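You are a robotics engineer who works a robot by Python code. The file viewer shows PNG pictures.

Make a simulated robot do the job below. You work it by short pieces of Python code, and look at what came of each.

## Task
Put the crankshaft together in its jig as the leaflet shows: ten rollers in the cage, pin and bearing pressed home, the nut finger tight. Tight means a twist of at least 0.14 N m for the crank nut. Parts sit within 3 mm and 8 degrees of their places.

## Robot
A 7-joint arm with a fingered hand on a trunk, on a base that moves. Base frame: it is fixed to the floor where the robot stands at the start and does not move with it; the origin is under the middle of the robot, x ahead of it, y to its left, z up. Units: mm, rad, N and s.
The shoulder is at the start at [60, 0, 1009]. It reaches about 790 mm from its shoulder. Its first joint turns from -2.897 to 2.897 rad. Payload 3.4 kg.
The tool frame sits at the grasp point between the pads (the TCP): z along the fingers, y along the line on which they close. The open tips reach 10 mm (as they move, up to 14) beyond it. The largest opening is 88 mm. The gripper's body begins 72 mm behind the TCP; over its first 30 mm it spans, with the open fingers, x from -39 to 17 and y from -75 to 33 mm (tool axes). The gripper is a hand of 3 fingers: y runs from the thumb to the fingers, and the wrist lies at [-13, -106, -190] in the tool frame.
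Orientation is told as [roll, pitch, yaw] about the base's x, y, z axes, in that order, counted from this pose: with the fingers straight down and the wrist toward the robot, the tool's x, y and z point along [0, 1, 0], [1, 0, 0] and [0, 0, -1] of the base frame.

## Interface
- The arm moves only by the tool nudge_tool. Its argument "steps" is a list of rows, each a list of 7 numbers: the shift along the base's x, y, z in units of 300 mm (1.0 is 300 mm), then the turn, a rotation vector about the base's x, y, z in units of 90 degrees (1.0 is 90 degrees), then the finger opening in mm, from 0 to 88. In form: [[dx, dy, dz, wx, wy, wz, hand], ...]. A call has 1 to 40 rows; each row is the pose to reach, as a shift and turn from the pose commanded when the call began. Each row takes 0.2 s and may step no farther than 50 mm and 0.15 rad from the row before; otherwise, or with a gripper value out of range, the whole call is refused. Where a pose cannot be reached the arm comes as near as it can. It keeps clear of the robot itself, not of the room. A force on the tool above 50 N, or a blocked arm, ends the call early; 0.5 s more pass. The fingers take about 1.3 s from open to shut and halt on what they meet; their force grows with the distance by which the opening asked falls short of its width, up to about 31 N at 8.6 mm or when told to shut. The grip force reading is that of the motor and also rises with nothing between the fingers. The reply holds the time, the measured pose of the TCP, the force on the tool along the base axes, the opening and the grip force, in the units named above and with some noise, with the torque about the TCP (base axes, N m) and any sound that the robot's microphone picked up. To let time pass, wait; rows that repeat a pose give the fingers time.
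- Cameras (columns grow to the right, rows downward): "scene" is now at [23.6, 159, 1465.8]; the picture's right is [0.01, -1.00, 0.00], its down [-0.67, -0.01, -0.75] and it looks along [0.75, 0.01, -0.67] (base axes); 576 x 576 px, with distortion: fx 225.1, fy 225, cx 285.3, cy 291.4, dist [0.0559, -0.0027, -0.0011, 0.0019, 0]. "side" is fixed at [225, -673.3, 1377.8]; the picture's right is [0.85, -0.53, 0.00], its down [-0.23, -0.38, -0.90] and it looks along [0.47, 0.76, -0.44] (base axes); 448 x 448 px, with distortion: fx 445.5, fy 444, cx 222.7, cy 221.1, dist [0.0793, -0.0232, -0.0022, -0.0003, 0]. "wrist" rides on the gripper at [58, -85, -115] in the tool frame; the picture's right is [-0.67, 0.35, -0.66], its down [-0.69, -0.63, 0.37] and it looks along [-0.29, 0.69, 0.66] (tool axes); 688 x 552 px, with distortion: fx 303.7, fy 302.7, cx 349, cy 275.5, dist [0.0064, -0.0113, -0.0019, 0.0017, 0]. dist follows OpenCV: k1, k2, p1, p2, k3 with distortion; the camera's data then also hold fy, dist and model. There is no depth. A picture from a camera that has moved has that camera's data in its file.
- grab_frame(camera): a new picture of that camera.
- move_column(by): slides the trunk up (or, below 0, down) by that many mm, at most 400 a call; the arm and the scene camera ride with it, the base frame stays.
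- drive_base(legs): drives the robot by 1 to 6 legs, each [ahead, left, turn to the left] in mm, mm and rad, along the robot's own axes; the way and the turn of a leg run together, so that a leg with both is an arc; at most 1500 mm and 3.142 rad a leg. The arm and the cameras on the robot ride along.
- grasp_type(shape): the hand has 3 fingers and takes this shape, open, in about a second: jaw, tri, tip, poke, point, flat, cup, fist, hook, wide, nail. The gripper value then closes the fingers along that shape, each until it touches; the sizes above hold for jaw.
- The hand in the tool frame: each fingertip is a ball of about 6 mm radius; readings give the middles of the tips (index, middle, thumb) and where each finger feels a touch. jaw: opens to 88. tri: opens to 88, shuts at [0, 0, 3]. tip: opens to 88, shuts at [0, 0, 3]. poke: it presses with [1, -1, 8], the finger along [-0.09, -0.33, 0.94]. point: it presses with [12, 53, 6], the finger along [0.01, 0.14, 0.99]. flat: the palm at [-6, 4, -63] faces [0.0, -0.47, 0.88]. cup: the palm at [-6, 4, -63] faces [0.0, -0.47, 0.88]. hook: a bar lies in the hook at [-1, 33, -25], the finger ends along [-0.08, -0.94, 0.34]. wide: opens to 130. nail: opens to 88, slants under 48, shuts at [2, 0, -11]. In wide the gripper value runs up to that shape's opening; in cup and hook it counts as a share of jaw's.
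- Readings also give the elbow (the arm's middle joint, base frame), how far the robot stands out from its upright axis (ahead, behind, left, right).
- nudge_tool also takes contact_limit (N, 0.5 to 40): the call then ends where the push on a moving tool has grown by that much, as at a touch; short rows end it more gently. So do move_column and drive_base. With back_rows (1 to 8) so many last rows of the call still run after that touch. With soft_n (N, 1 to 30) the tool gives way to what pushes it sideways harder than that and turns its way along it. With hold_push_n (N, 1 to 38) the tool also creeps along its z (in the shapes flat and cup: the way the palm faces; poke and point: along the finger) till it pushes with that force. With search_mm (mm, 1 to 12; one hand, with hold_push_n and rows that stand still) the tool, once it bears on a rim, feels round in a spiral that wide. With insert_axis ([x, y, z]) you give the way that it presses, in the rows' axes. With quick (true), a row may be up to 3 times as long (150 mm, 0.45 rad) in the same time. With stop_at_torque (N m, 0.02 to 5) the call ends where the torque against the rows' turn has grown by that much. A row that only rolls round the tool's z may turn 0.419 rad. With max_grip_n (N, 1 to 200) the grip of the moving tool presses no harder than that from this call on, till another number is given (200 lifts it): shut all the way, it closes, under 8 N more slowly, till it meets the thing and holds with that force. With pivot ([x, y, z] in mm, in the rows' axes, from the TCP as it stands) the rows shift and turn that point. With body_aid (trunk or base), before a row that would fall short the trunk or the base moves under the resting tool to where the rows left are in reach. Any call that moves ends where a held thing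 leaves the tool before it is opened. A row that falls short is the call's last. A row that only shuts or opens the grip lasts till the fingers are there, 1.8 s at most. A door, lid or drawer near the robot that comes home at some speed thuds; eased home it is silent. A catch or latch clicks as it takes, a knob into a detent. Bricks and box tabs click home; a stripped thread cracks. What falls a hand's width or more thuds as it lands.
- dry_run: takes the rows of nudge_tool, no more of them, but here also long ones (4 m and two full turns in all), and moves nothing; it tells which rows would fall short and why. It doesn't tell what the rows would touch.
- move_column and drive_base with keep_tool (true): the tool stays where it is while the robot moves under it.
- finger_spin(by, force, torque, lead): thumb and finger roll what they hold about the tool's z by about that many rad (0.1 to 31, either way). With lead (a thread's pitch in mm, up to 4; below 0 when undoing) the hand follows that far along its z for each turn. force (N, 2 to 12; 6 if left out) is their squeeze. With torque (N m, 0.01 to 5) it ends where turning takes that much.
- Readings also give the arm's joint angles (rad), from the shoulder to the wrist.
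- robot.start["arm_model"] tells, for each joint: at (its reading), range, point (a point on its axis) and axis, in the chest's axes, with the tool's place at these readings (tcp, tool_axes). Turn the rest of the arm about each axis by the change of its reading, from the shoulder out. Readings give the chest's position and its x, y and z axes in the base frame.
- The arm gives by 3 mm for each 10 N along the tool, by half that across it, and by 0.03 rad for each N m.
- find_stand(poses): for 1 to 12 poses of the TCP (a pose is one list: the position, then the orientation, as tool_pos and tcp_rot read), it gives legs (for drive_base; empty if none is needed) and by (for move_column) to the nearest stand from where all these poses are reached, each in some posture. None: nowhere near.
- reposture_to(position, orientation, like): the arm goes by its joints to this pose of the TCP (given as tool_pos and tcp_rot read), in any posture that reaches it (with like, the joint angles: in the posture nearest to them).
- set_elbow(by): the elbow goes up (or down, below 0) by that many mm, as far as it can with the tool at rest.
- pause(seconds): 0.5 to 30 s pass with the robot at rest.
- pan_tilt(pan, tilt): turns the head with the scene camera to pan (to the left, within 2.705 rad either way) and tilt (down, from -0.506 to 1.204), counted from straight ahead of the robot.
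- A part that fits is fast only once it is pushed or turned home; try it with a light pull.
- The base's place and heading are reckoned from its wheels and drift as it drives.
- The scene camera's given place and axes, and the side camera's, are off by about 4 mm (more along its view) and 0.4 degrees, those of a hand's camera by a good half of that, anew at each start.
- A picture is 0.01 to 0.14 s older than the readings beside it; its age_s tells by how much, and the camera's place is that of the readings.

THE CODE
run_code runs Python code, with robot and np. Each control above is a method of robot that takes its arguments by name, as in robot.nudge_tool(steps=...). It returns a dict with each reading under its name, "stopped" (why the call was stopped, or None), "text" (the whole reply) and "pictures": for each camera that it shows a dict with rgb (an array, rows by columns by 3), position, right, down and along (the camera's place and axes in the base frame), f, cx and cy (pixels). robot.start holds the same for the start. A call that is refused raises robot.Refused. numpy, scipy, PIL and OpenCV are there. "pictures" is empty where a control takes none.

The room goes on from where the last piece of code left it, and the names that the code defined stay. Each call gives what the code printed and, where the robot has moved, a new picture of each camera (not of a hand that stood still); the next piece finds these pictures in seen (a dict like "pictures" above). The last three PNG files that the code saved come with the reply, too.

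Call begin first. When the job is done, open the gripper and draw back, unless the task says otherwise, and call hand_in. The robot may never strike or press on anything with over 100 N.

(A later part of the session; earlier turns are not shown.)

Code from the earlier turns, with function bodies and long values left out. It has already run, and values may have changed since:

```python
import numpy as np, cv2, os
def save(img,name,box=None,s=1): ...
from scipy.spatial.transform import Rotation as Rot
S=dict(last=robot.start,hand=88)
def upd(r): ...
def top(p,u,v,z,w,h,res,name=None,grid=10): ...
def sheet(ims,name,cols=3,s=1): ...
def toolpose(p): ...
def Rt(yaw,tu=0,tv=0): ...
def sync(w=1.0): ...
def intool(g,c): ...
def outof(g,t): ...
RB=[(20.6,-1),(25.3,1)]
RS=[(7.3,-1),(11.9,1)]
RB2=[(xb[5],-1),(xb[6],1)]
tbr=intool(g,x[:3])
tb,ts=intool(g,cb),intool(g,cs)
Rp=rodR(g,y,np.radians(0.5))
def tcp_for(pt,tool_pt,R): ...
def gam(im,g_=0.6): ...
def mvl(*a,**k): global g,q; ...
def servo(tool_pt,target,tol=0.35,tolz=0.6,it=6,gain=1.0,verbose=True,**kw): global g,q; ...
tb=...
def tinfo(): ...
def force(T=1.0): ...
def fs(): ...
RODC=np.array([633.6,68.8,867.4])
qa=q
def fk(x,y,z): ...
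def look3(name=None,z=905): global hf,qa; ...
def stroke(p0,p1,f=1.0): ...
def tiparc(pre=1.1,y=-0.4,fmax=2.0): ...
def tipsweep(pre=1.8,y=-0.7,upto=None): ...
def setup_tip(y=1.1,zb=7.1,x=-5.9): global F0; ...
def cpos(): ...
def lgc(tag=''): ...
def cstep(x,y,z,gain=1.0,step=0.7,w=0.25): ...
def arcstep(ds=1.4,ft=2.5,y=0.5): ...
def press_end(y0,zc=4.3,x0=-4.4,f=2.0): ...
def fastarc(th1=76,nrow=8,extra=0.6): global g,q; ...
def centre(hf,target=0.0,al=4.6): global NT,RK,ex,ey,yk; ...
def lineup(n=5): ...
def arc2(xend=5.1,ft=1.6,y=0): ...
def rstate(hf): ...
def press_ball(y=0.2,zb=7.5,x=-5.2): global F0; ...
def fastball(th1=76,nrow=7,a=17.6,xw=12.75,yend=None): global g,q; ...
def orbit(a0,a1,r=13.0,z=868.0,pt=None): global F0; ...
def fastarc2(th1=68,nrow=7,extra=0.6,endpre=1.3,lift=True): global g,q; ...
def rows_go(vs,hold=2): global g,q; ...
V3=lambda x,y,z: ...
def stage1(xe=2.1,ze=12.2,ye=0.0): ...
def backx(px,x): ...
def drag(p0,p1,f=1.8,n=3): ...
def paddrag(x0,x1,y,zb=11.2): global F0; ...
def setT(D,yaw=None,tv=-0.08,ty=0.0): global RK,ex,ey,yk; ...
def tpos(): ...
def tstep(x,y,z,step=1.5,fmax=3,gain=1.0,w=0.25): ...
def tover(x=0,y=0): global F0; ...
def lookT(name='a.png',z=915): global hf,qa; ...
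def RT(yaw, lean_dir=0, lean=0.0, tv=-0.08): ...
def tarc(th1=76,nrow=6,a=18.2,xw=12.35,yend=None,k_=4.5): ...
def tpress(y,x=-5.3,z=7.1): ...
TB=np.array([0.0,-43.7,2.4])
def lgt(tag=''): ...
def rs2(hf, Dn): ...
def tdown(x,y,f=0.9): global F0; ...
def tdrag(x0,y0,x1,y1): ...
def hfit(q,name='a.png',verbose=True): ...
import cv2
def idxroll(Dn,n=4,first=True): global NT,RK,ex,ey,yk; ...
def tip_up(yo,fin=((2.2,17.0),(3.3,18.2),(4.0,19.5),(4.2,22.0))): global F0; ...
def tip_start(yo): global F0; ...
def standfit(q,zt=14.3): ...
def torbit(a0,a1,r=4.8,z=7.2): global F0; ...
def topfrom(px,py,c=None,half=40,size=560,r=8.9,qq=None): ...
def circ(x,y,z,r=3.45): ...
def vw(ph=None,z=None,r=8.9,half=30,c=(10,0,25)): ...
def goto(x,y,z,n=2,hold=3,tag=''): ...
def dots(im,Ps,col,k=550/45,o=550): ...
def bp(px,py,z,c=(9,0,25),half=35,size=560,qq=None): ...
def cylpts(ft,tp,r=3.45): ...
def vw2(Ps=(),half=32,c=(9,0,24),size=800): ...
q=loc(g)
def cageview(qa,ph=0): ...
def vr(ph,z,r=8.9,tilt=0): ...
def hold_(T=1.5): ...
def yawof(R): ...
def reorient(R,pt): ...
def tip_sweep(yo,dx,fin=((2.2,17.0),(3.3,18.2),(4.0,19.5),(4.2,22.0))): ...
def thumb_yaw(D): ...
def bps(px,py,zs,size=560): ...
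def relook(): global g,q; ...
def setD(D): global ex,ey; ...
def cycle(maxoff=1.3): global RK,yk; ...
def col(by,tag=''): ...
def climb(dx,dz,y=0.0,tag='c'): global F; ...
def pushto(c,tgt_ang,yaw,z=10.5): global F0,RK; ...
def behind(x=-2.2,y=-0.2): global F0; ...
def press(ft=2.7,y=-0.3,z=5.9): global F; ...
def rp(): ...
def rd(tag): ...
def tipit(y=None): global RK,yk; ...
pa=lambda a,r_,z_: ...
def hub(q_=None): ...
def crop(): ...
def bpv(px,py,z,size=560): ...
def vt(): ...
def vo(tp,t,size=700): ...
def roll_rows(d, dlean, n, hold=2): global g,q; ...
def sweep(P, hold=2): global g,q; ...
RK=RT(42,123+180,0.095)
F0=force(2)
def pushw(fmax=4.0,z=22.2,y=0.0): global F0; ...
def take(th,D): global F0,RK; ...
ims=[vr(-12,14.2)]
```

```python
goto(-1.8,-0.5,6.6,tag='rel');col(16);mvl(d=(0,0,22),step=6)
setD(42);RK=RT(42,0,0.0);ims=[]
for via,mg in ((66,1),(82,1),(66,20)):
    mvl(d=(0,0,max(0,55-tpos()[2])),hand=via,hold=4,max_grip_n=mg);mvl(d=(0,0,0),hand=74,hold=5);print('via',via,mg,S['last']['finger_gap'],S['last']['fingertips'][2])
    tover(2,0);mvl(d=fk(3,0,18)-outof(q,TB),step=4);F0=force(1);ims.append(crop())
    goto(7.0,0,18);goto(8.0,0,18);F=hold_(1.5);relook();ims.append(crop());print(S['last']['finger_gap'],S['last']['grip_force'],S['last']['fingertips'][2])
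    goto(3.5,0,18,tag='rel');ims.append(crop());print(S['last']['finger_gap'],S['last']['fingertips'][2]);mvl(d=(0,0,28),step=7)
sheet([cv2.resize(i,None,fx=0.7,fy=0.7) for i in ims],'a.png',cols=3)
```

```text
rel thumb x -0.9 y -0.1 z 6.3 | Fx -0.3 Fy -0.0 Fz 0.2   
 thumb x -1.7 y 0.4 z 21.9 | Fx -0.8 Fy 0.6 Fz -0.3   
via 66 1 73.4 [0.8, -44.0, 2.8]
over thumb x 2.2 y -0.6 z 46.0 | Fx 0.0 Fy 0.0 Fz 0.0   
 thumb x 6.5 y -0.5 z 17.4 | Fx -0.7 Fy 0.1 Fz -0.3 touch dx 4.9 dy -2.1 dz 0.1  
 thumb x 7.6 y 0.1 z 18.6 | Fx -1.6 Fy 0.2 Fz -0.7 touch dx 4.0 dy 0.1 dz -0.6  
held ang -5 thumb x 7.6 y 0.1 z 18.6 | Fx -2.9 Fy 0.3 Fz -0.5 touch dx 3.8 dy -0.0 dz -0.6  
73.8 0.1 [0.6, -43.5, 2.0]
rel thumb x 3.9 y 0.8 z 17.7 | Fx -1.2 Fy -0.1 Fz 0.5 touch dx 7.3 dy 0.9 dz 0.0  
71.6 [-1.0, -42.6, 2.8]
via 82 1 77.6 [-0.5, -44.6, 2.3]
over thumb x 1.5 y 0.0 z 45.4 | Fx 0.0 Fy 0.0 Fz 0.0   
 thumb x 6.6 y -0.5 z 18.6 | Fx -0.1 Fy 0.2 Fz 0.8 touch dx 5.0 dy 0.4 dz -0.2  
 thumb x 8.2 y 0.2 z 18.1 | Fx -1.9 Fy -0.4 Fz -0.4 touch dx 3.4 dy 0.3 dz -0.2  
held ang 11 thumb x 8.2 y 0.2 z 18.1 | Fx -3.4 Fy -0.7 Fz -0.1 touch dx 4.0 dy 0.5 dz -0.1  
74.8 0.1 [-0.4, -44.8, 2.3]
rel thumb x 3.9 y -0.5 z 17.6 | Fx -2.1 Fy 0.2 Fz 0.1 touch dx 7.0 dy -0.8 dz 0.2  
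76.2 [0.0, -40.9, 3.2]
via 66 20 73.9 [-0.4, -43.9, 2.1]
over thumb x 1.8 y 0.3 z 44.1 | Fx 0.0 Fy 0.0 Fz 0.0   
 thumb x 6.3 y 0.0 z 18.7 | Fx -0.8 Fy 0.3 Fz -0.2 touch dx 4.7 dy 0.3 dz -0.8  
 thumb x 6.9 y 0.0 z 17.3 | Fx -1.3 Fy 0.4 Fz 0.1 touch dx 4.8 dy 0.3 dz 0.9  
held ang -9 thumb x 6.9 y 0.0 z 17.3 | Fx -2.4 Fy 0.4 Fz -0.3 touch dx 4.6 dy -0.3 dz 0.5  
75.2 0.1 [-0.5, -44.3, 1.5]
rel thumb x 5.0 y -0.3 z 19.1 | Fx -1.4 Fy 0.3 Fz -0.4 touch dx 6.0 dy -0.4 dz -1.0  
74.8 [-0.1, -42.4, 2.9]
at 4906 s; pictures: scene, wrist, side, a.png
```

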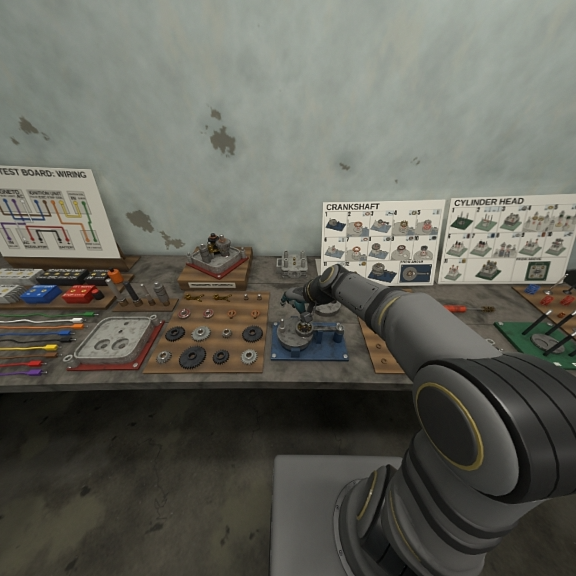

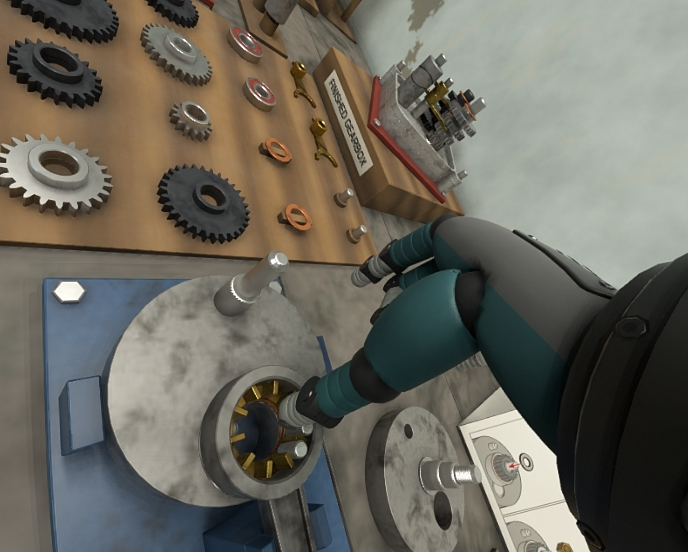

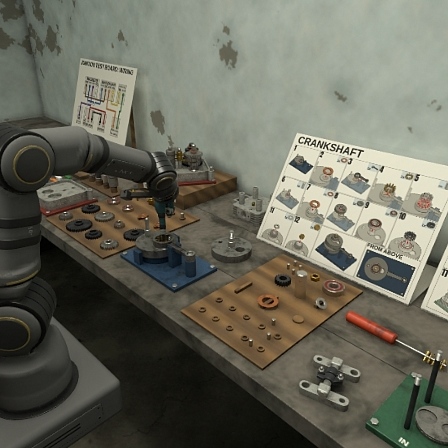

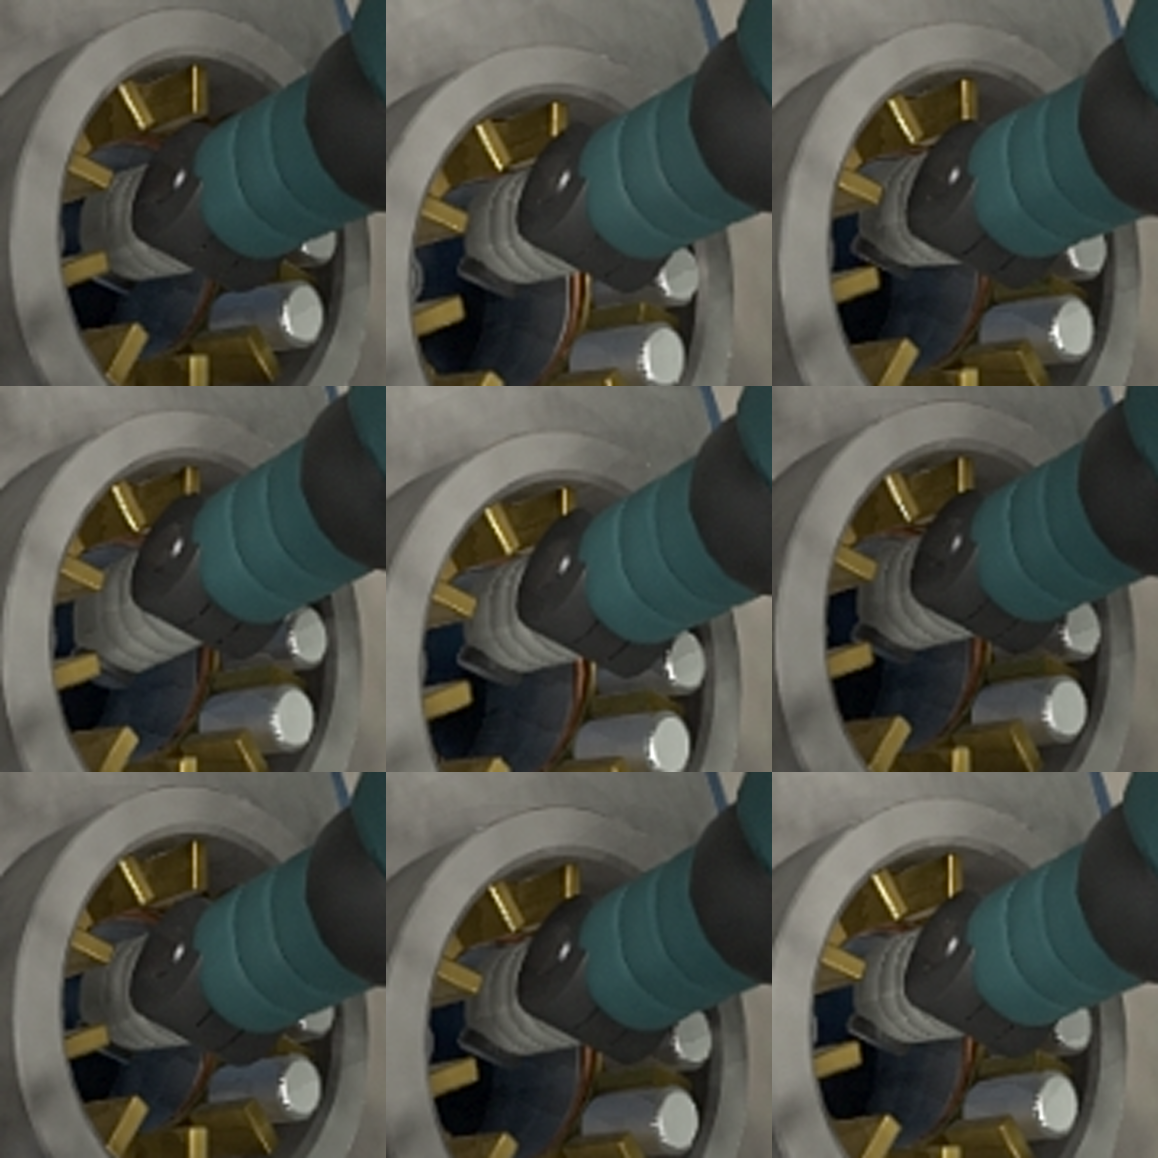

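```python
im=lookT(None);c=standfit(qa);cageview(qa,-4)
print(q.keys())
from PIL import Image
Image.fromarray(q['rgb']).save('b.png') if 'rgb' in q else None
```

```text
c [-6.9  4.1] head 75 along 2.2 off 7.7 len 5.2 wid 4.8 dn -0.4
standing at [-7.7  4.2] ang 151 r 8.8 area 18.0
dict_keys(['position', 'right', 'down', 'along', 'f', 'cx', 'cy', 'fy', 'dist', 'model', 'age_s', 'rgb', 'tool', 'q', 'tips', 'kp', 'kn', 'kd', 'ks', 'nin', 'sig'])
at 4909 s; pictures: scene, wrist, side, a.png, b.png
```

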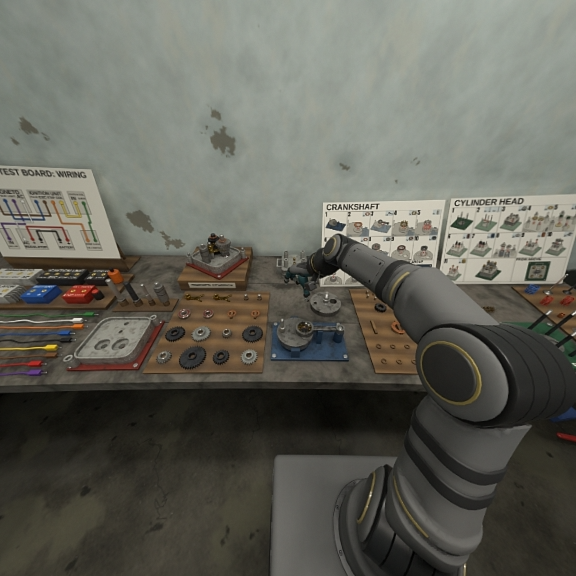

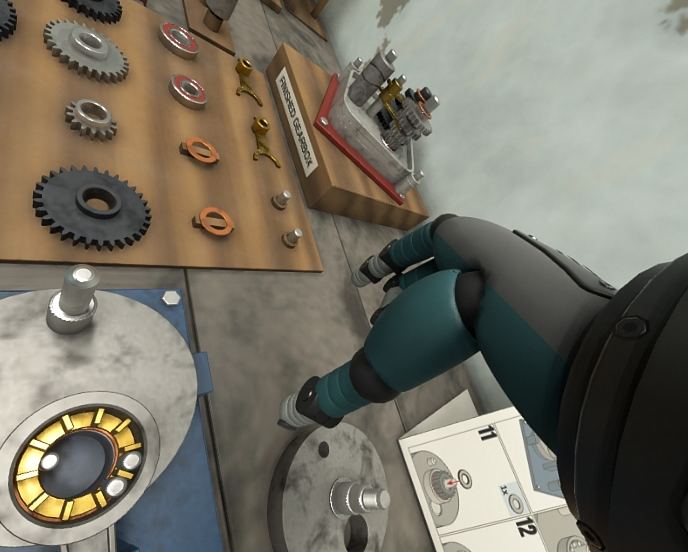

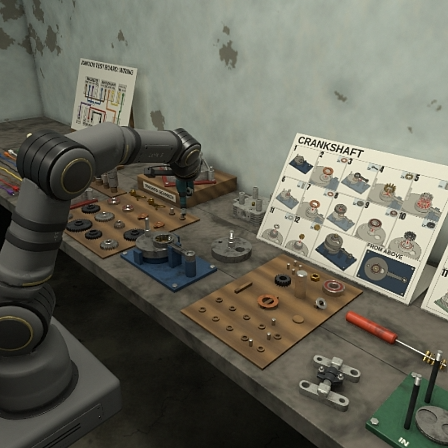

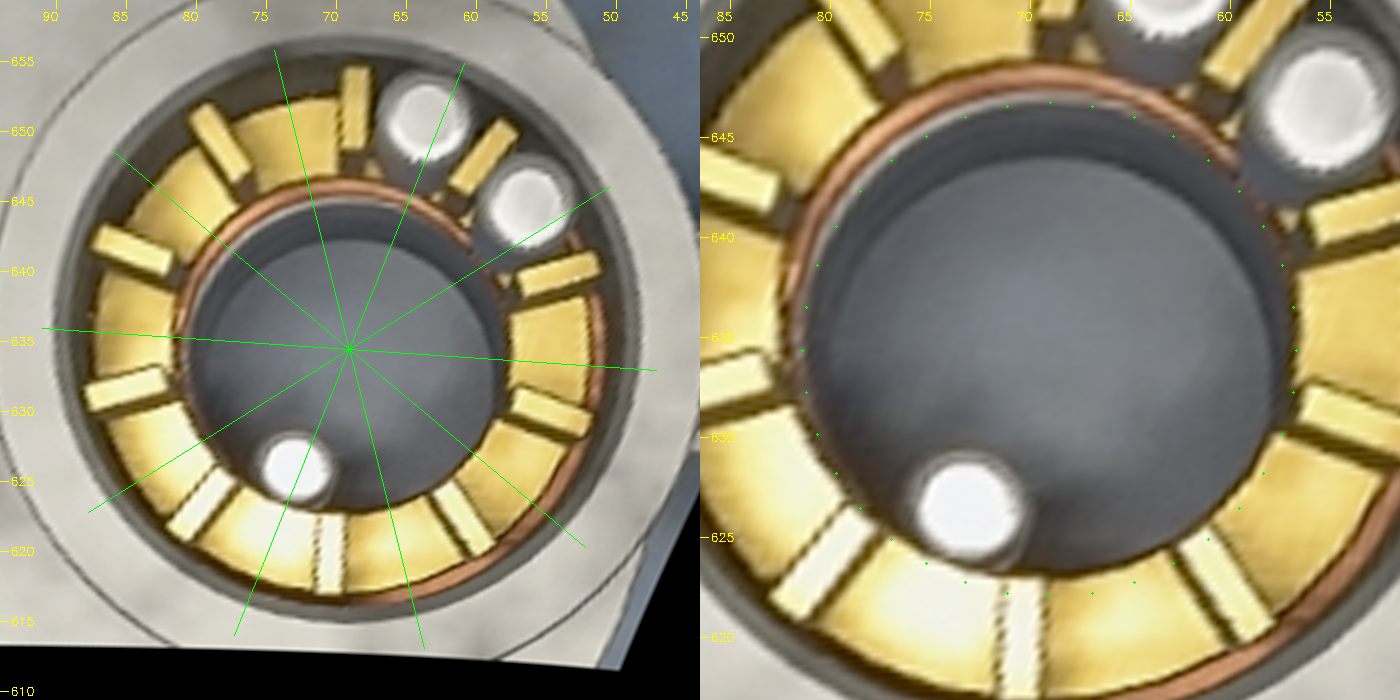

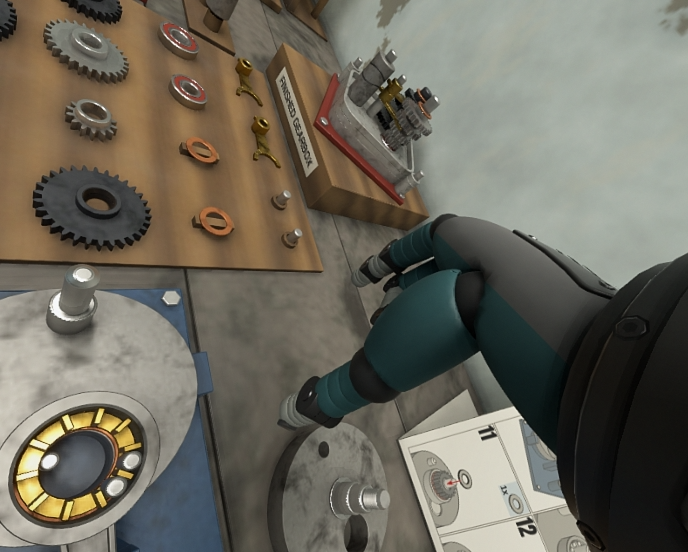

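```python
print(RB,RB2,RS,RODC,'Rp',Rp,'tbr',tbr,'tb',tb,'ts',ts)
mvl(d=(0,0,25))
R_=Rt(0,0,0);mvl((690,20,950),R_);qA=q;print(q['nin'],q['sig'],S['last']['joint angles'])
mvl((690,-40,940),R_);qB=q;print(q['nin'],q['sig'])
sheet([gam(top(qA,635,30,867.4,180,90,6),0.8),gam(top(qB,635,30,867.4,180,90,6),0.8)],'a.png',cols=1)
save(gam(top(qB,680,0,800,360,260,3,grid=20),0.8),'b.png')
```

```text
[(20.6, -1), (25.3, 1)] [(np.float64(20.71729750250884), -1), (np.float64(25.307119121806572), 1)] [(7.3, -1), (11.9, 1)] [635.55  68.46 867.4 ] Rp [[-0.2   0.98  0.05]
 [ 0.97  0.2  -0.11]
 [-0.12  0.03 -0.99]] tbr [67.83  0.47  5.49] tb [[653.12  72.52 874.72]
 [644.03  71.57 875.85]] ts [-71.85   2.38   4.72]
483 0.061122816230013255 [0.583, -0.059, 0.691, 1.829, -0.059, 0.719, 0.157]
508 0.06938920956630792
at 4912 s; pictures: scene, wrist, side, a.png, b.png
```

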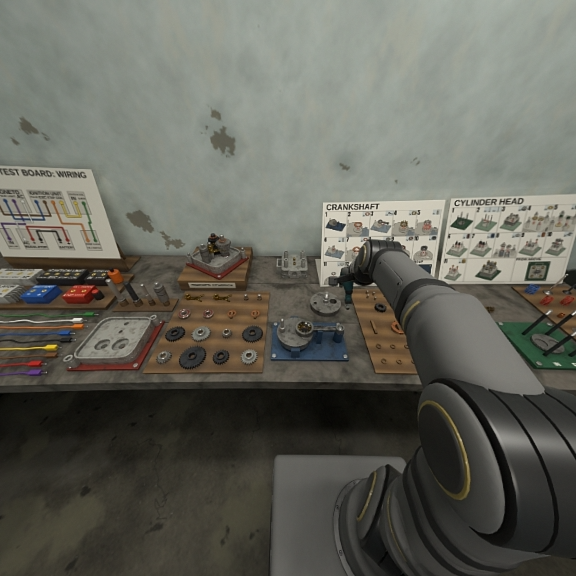

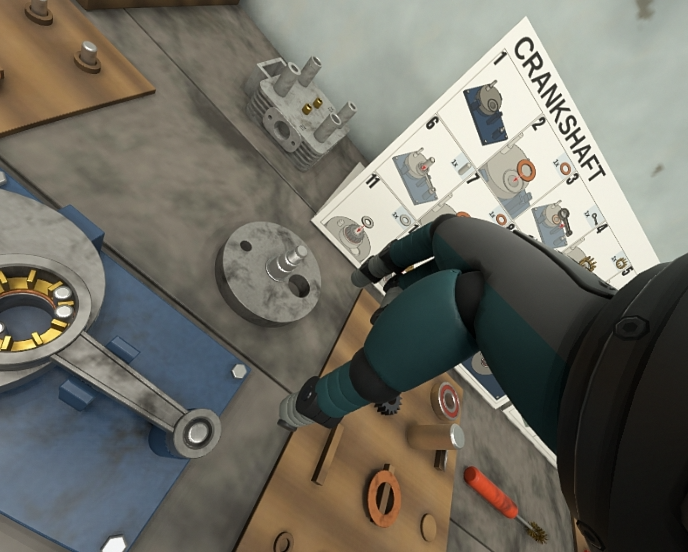

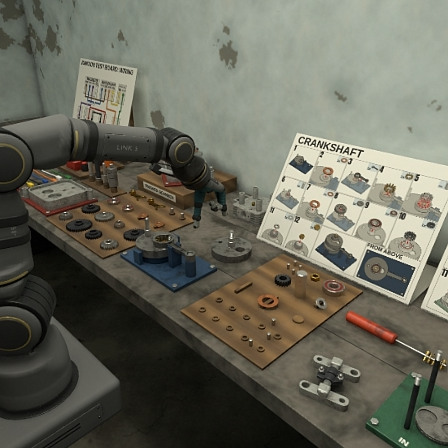

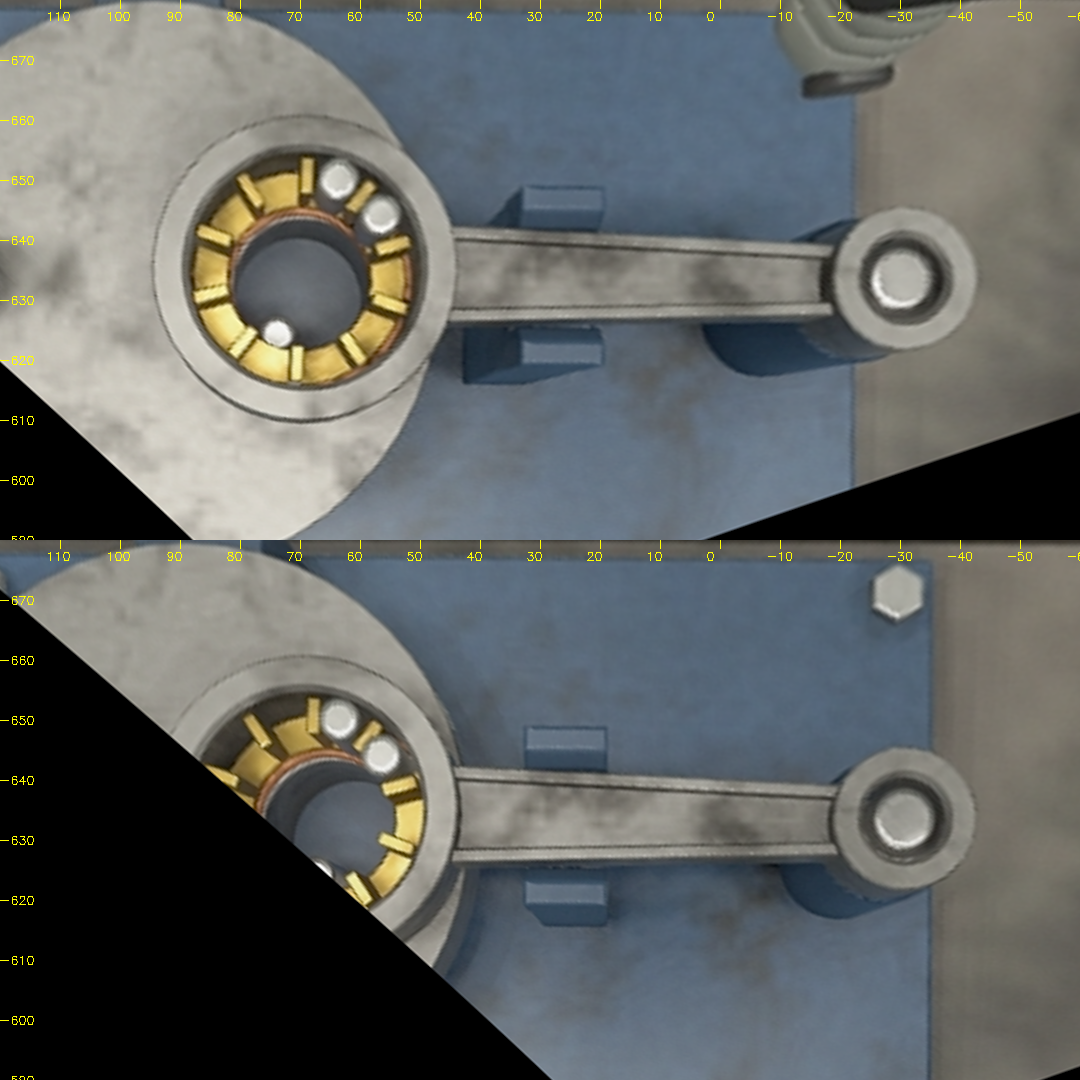

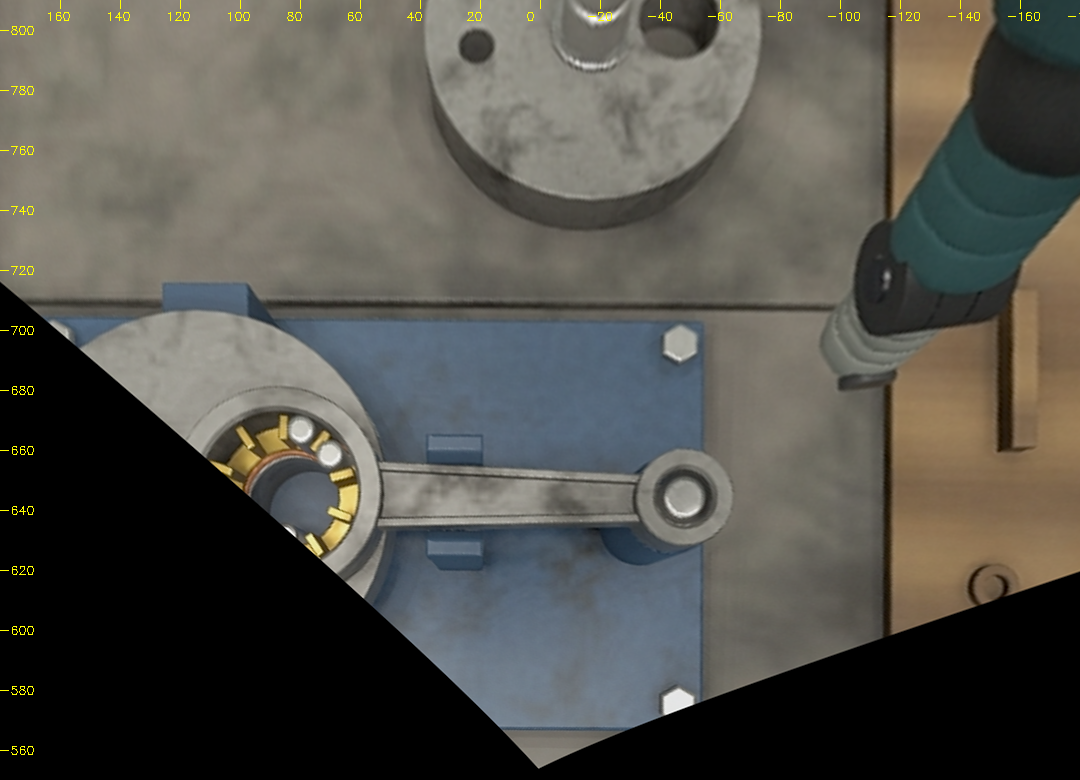

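```python
save(gam(top(qa,760,110,800,300,300,2.5,grid=20),0.8),'a.png')
sheet([gam(top(qA,635,30,z,70,50,9,grid=5),0.8) for z in (865,862)]+[gam(top(qB,635,30,z,70,50,9,grid=5),0.8) for z in (865,862)],'b.png',cols=2)
r=upd(robot.nudge_tool(steps=[[0,0,0,0,0,0,28]]*3,max_grip_n=40));S['hand']=28;sync();tinfo()
```

```text
t 4914.0 gap 25.3 grip 0.1 tips [-0.4 20.   3.3] [ -0.4 -20.6   2.8] touch None F [-0.12, -0.12, 0.05]
at 4914 s; pictures: scene, wrist, side, a.png, b.png
```

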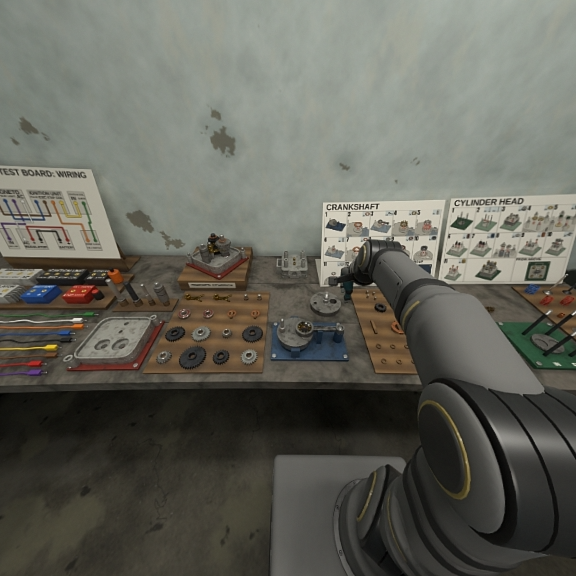

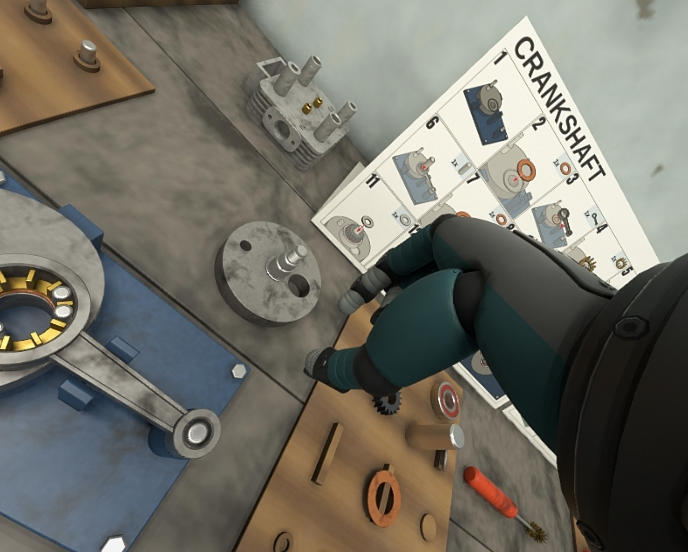

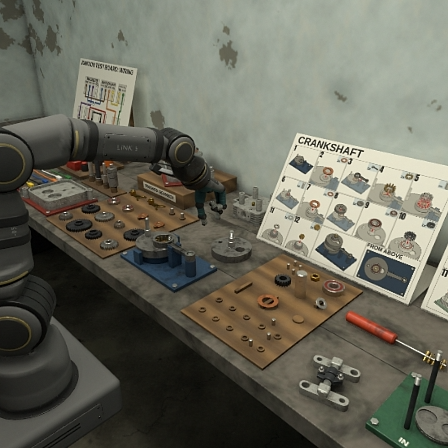

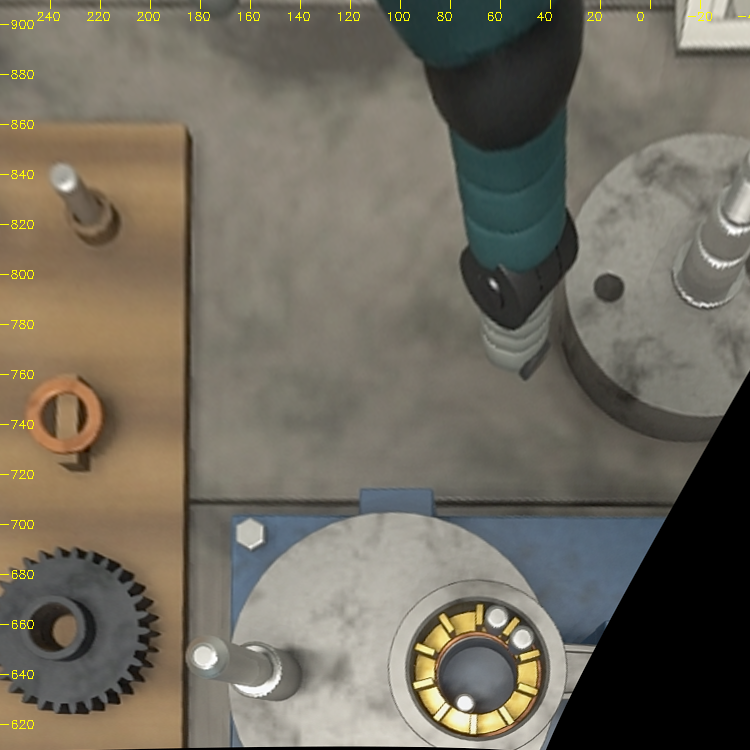

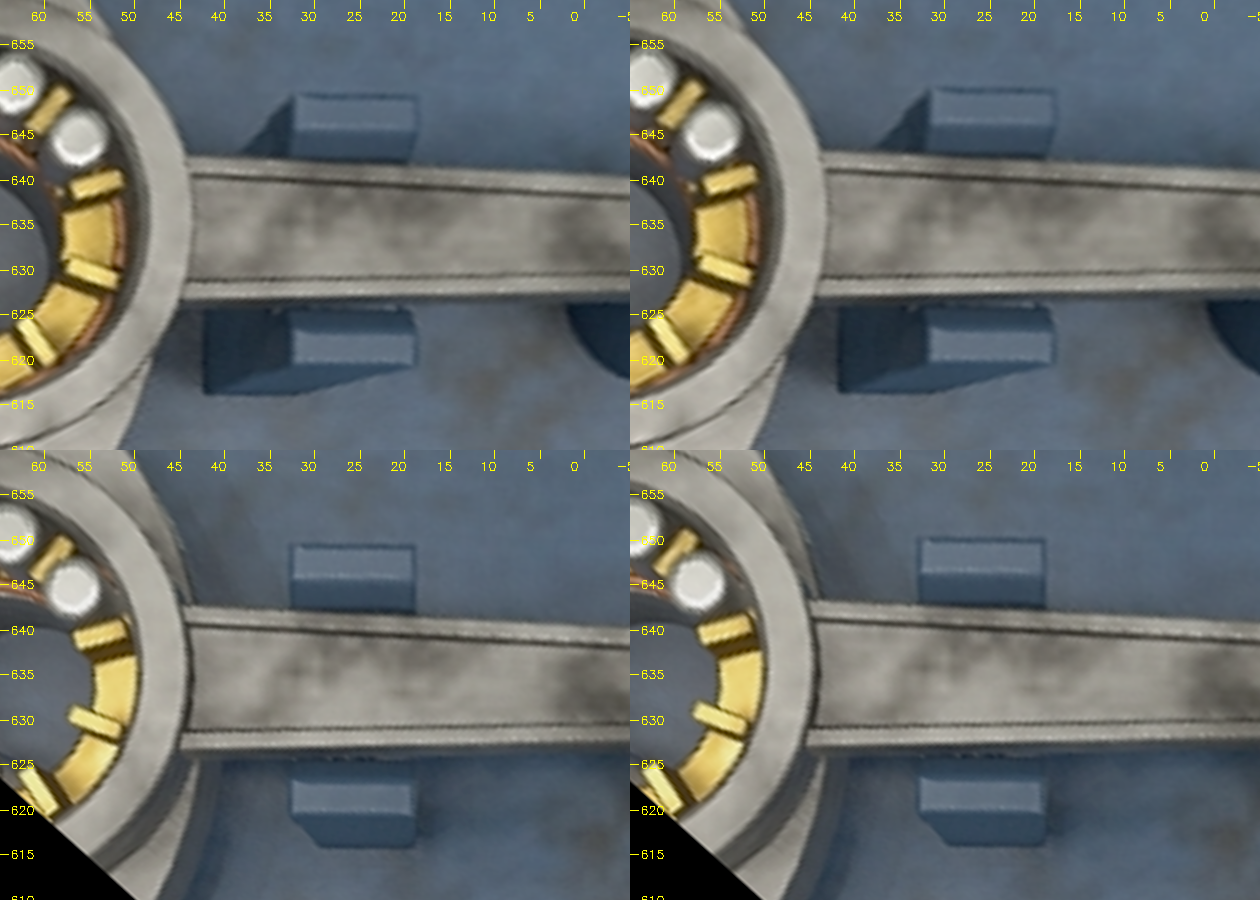

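```python
PP=np.array([-0.4,-0.3,3.0]);GR=np.array([634.8,40.3,861.0]);R_=Rt(0,0,0)
mvl(tcp_for(GR+[0,0,45],PP,R_),R_);mvl(d=GR+[0,0,16]-outof(q,PP),step=10)
servo(PP,GR+[0,0,14],tol=0.4,tolz=1,it=5);F0=force(1.5)
print(yawof(toolpose(q)[1]),Rot.from_matrix(toolpose(q)[1]@R_.T).as_rotvec())
mvl(d=GR-outof(q,PP),step=4,contact_limit=3);print(outof(q,PP),fs()-F0);tinfo()
servo(PP,GR,tol=0.5,tolz=0.7,it=3,contact_limit=3);tinfo()
save(gam(top(q,635,40,865,80,70,10,grid=5),0.8),'a.png')
```

```text
err [-0.61  0.7  -2.31] sig 0.05
  err [-0.08  0.7   0.45] sig 0.05
  err [0.52 0.09 0.66] sig 0.05
  err [ 0.01 -0.49 -0.18] sig 0.05
  err [ 0.51 -0.13 -0.01] sig 0.05
  err [-0.56  0.57  0.29] sig 0.05
-0.06690406836628619 [ 0. -0. -0.]
[633.9   40.72 861.62] [ 0.06  0.23 -0.02]
  t 4923.7 gap 26.1 grip 0.0 tips [ 0.4 21.1  2.5] [ -0.4 -20.6   2.8] touch None F [0.16, 0.03, -0.12] 
  err [ 0.9  -0.42 -0.62] sig 0.05
  err [-0.76  0.17  0.76] sig 0.05
  err [ 0.45 -0.09 -0.23] sig 0.05
  t 4925.5 gap 26.1 grip 0.1 tips [ 0.4 21.1  2.5] [ -0.4 -20.6   2.8] touch None F [0.29, -0.26, 0.05]
at 4926 s; pictures: scene, wrist, side, a.png
```

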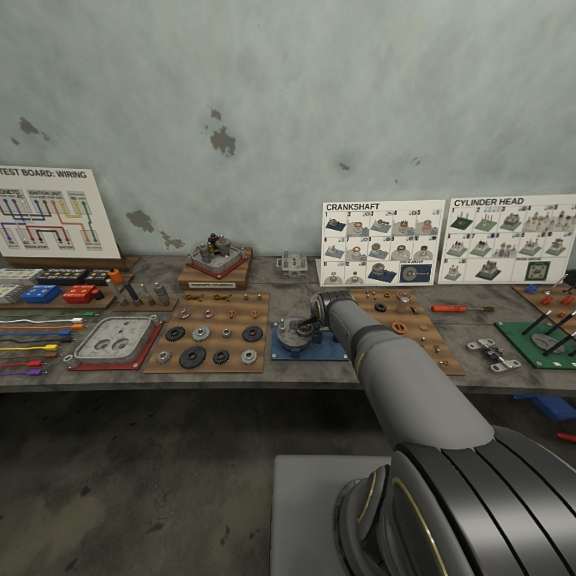

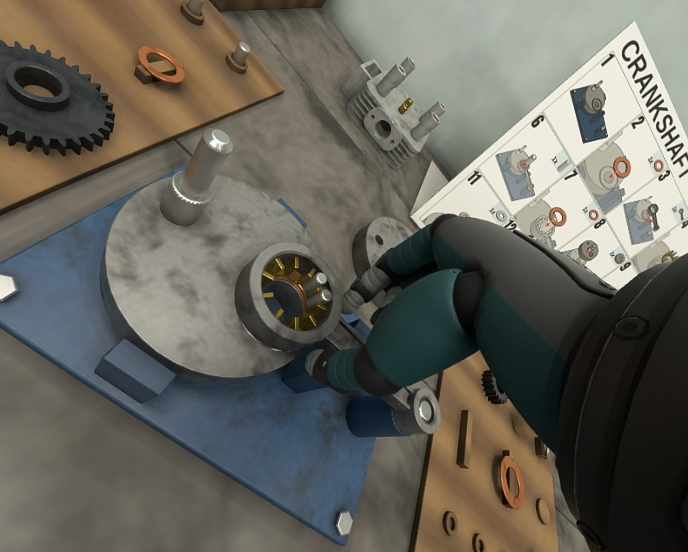

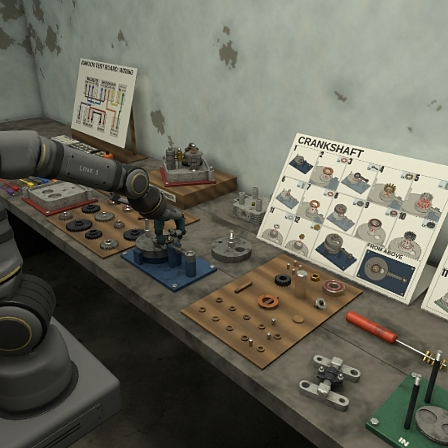

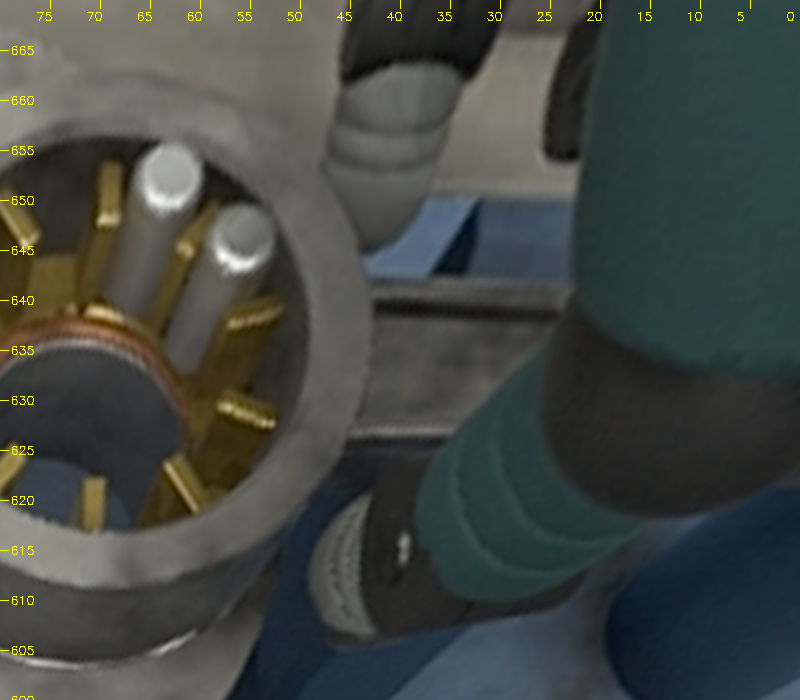

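```python
mvl(hand=0,max_grip_n=25,hold=4);tinfo();print('F',force(1)-F0,outof(q,PP))
for t in S['last'].get('touch') or []:
    if t: print(outof(q,t))
qG=q;RODT=dict(big=intool(q,RODC),small=intool(q,(633.8,-30.8,867.4)));print(RODT)
r=upd(robot.move_column(by=5.0));S['cp']=S['cp']+[0,0,5];relook();tinfo();print('F',force(0.6)-F0,outof(q,PP),S['last']['ft_torque'])
def pair(a,b,box,k=3): sheet([cv2.resize(gam(x['rgb'][box[1]:box[3],box[0]:box[2]],0.8),None,fx=k,fy=k,interpolation=cv2.INTER_CUBIC) for x in (a,b)],'a.png',cols=2)
pair(qG,q,(220,220,460,460))
```

```text
t 4927.5 gap 0.0 grip 25.0 tips [1.7 7.2 4.1] [-1.3 -8.6  2.9] touch [[1.0, 7.8, 3.5], None, [-0.7, -8.8, 2.5]] F [0.02, -2.11, 1.49] 
F [-1.78 -4.23  4.15] [634.4   39.08 862.4 ]
[642.7   40.36 861.33]
[625.    38.61 862.28]
{'big': array([29.  ,  0.78, -1.88]), 'small': array([-70.26,  -0.69,  -2.27])}
  t 4929.2 gap 0.0 grip 25.2 tips [1.7 7.2 4.1] [-1.1 -8.7  3.7] touch [[1.4, 8.8, 4.0], None, [0.1, -8.3, 2.5]] F [0.3, -3.2, -2.1] 
F [-0.81 -2.15 -2.22] [634.09  39.32 865.17] [0.0, 0.01, -0.05]
at 4930 s; pictures: scene, wrist, side, a.png
```

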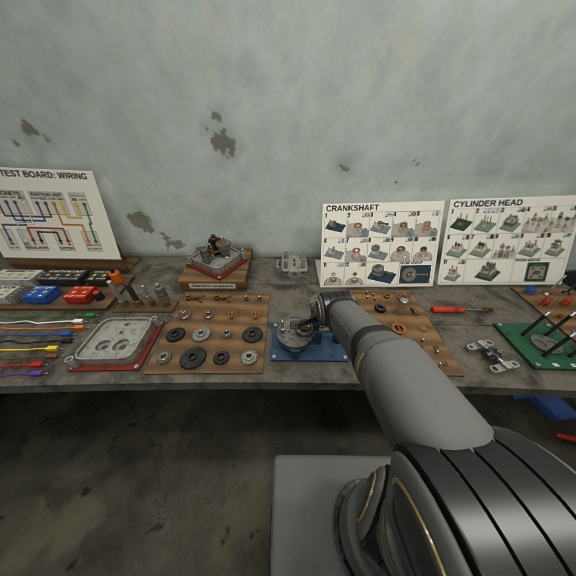

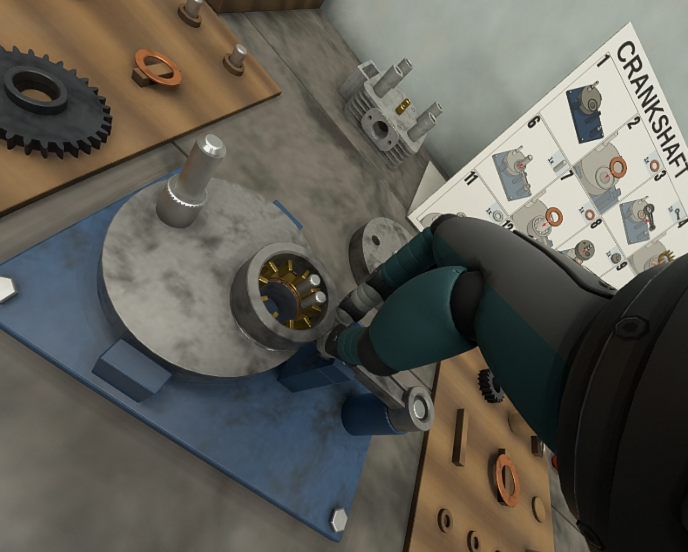

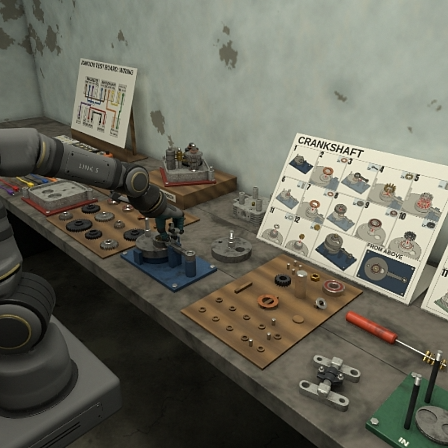

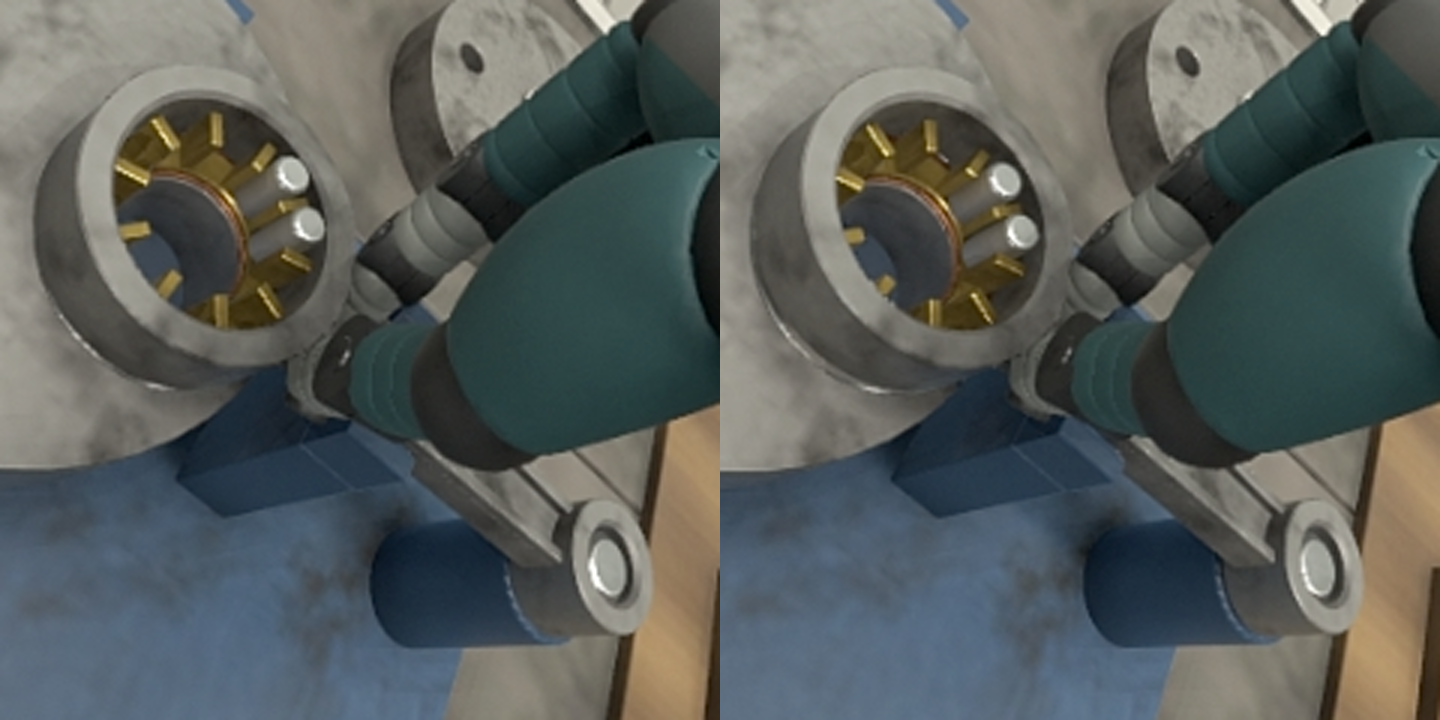

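```python
def wr_():
    r=upd(robot.pause(seconds=0.8));print('F',(np.array(r['mean force'])-F0).round(1),'T',r['ft_torque'],'p',outof(relook(),PP),'tips',r['fingertips'][0],r['fingertips'][2])
mvl(d=(-0.3,-1.2,0),w=0);wr_()
r=upd(robot.move_column(by=3.0));S['cp']=S['cp']+[0,0,3];wr_()
pair(qG,q,(220,220,460,460))
```

```text
F [ 1.8 -2.3 -1.8] T [-0.01, 0.01, -0.05] p [633.62  39.27 865.11] tips [1.7, 7.2, 4.1] [-1.1, -8.7, 3.7]
F [ 0.7 -3.  -2.7] T [-0.02, 0.03, -0.08] p [633.87  38.84 867.78] tips [1.7, 7.2, 4.1] [-1.1, -8.7, 3.7]
at 4933 s; pictures: scene, wrist, side, a.png
```

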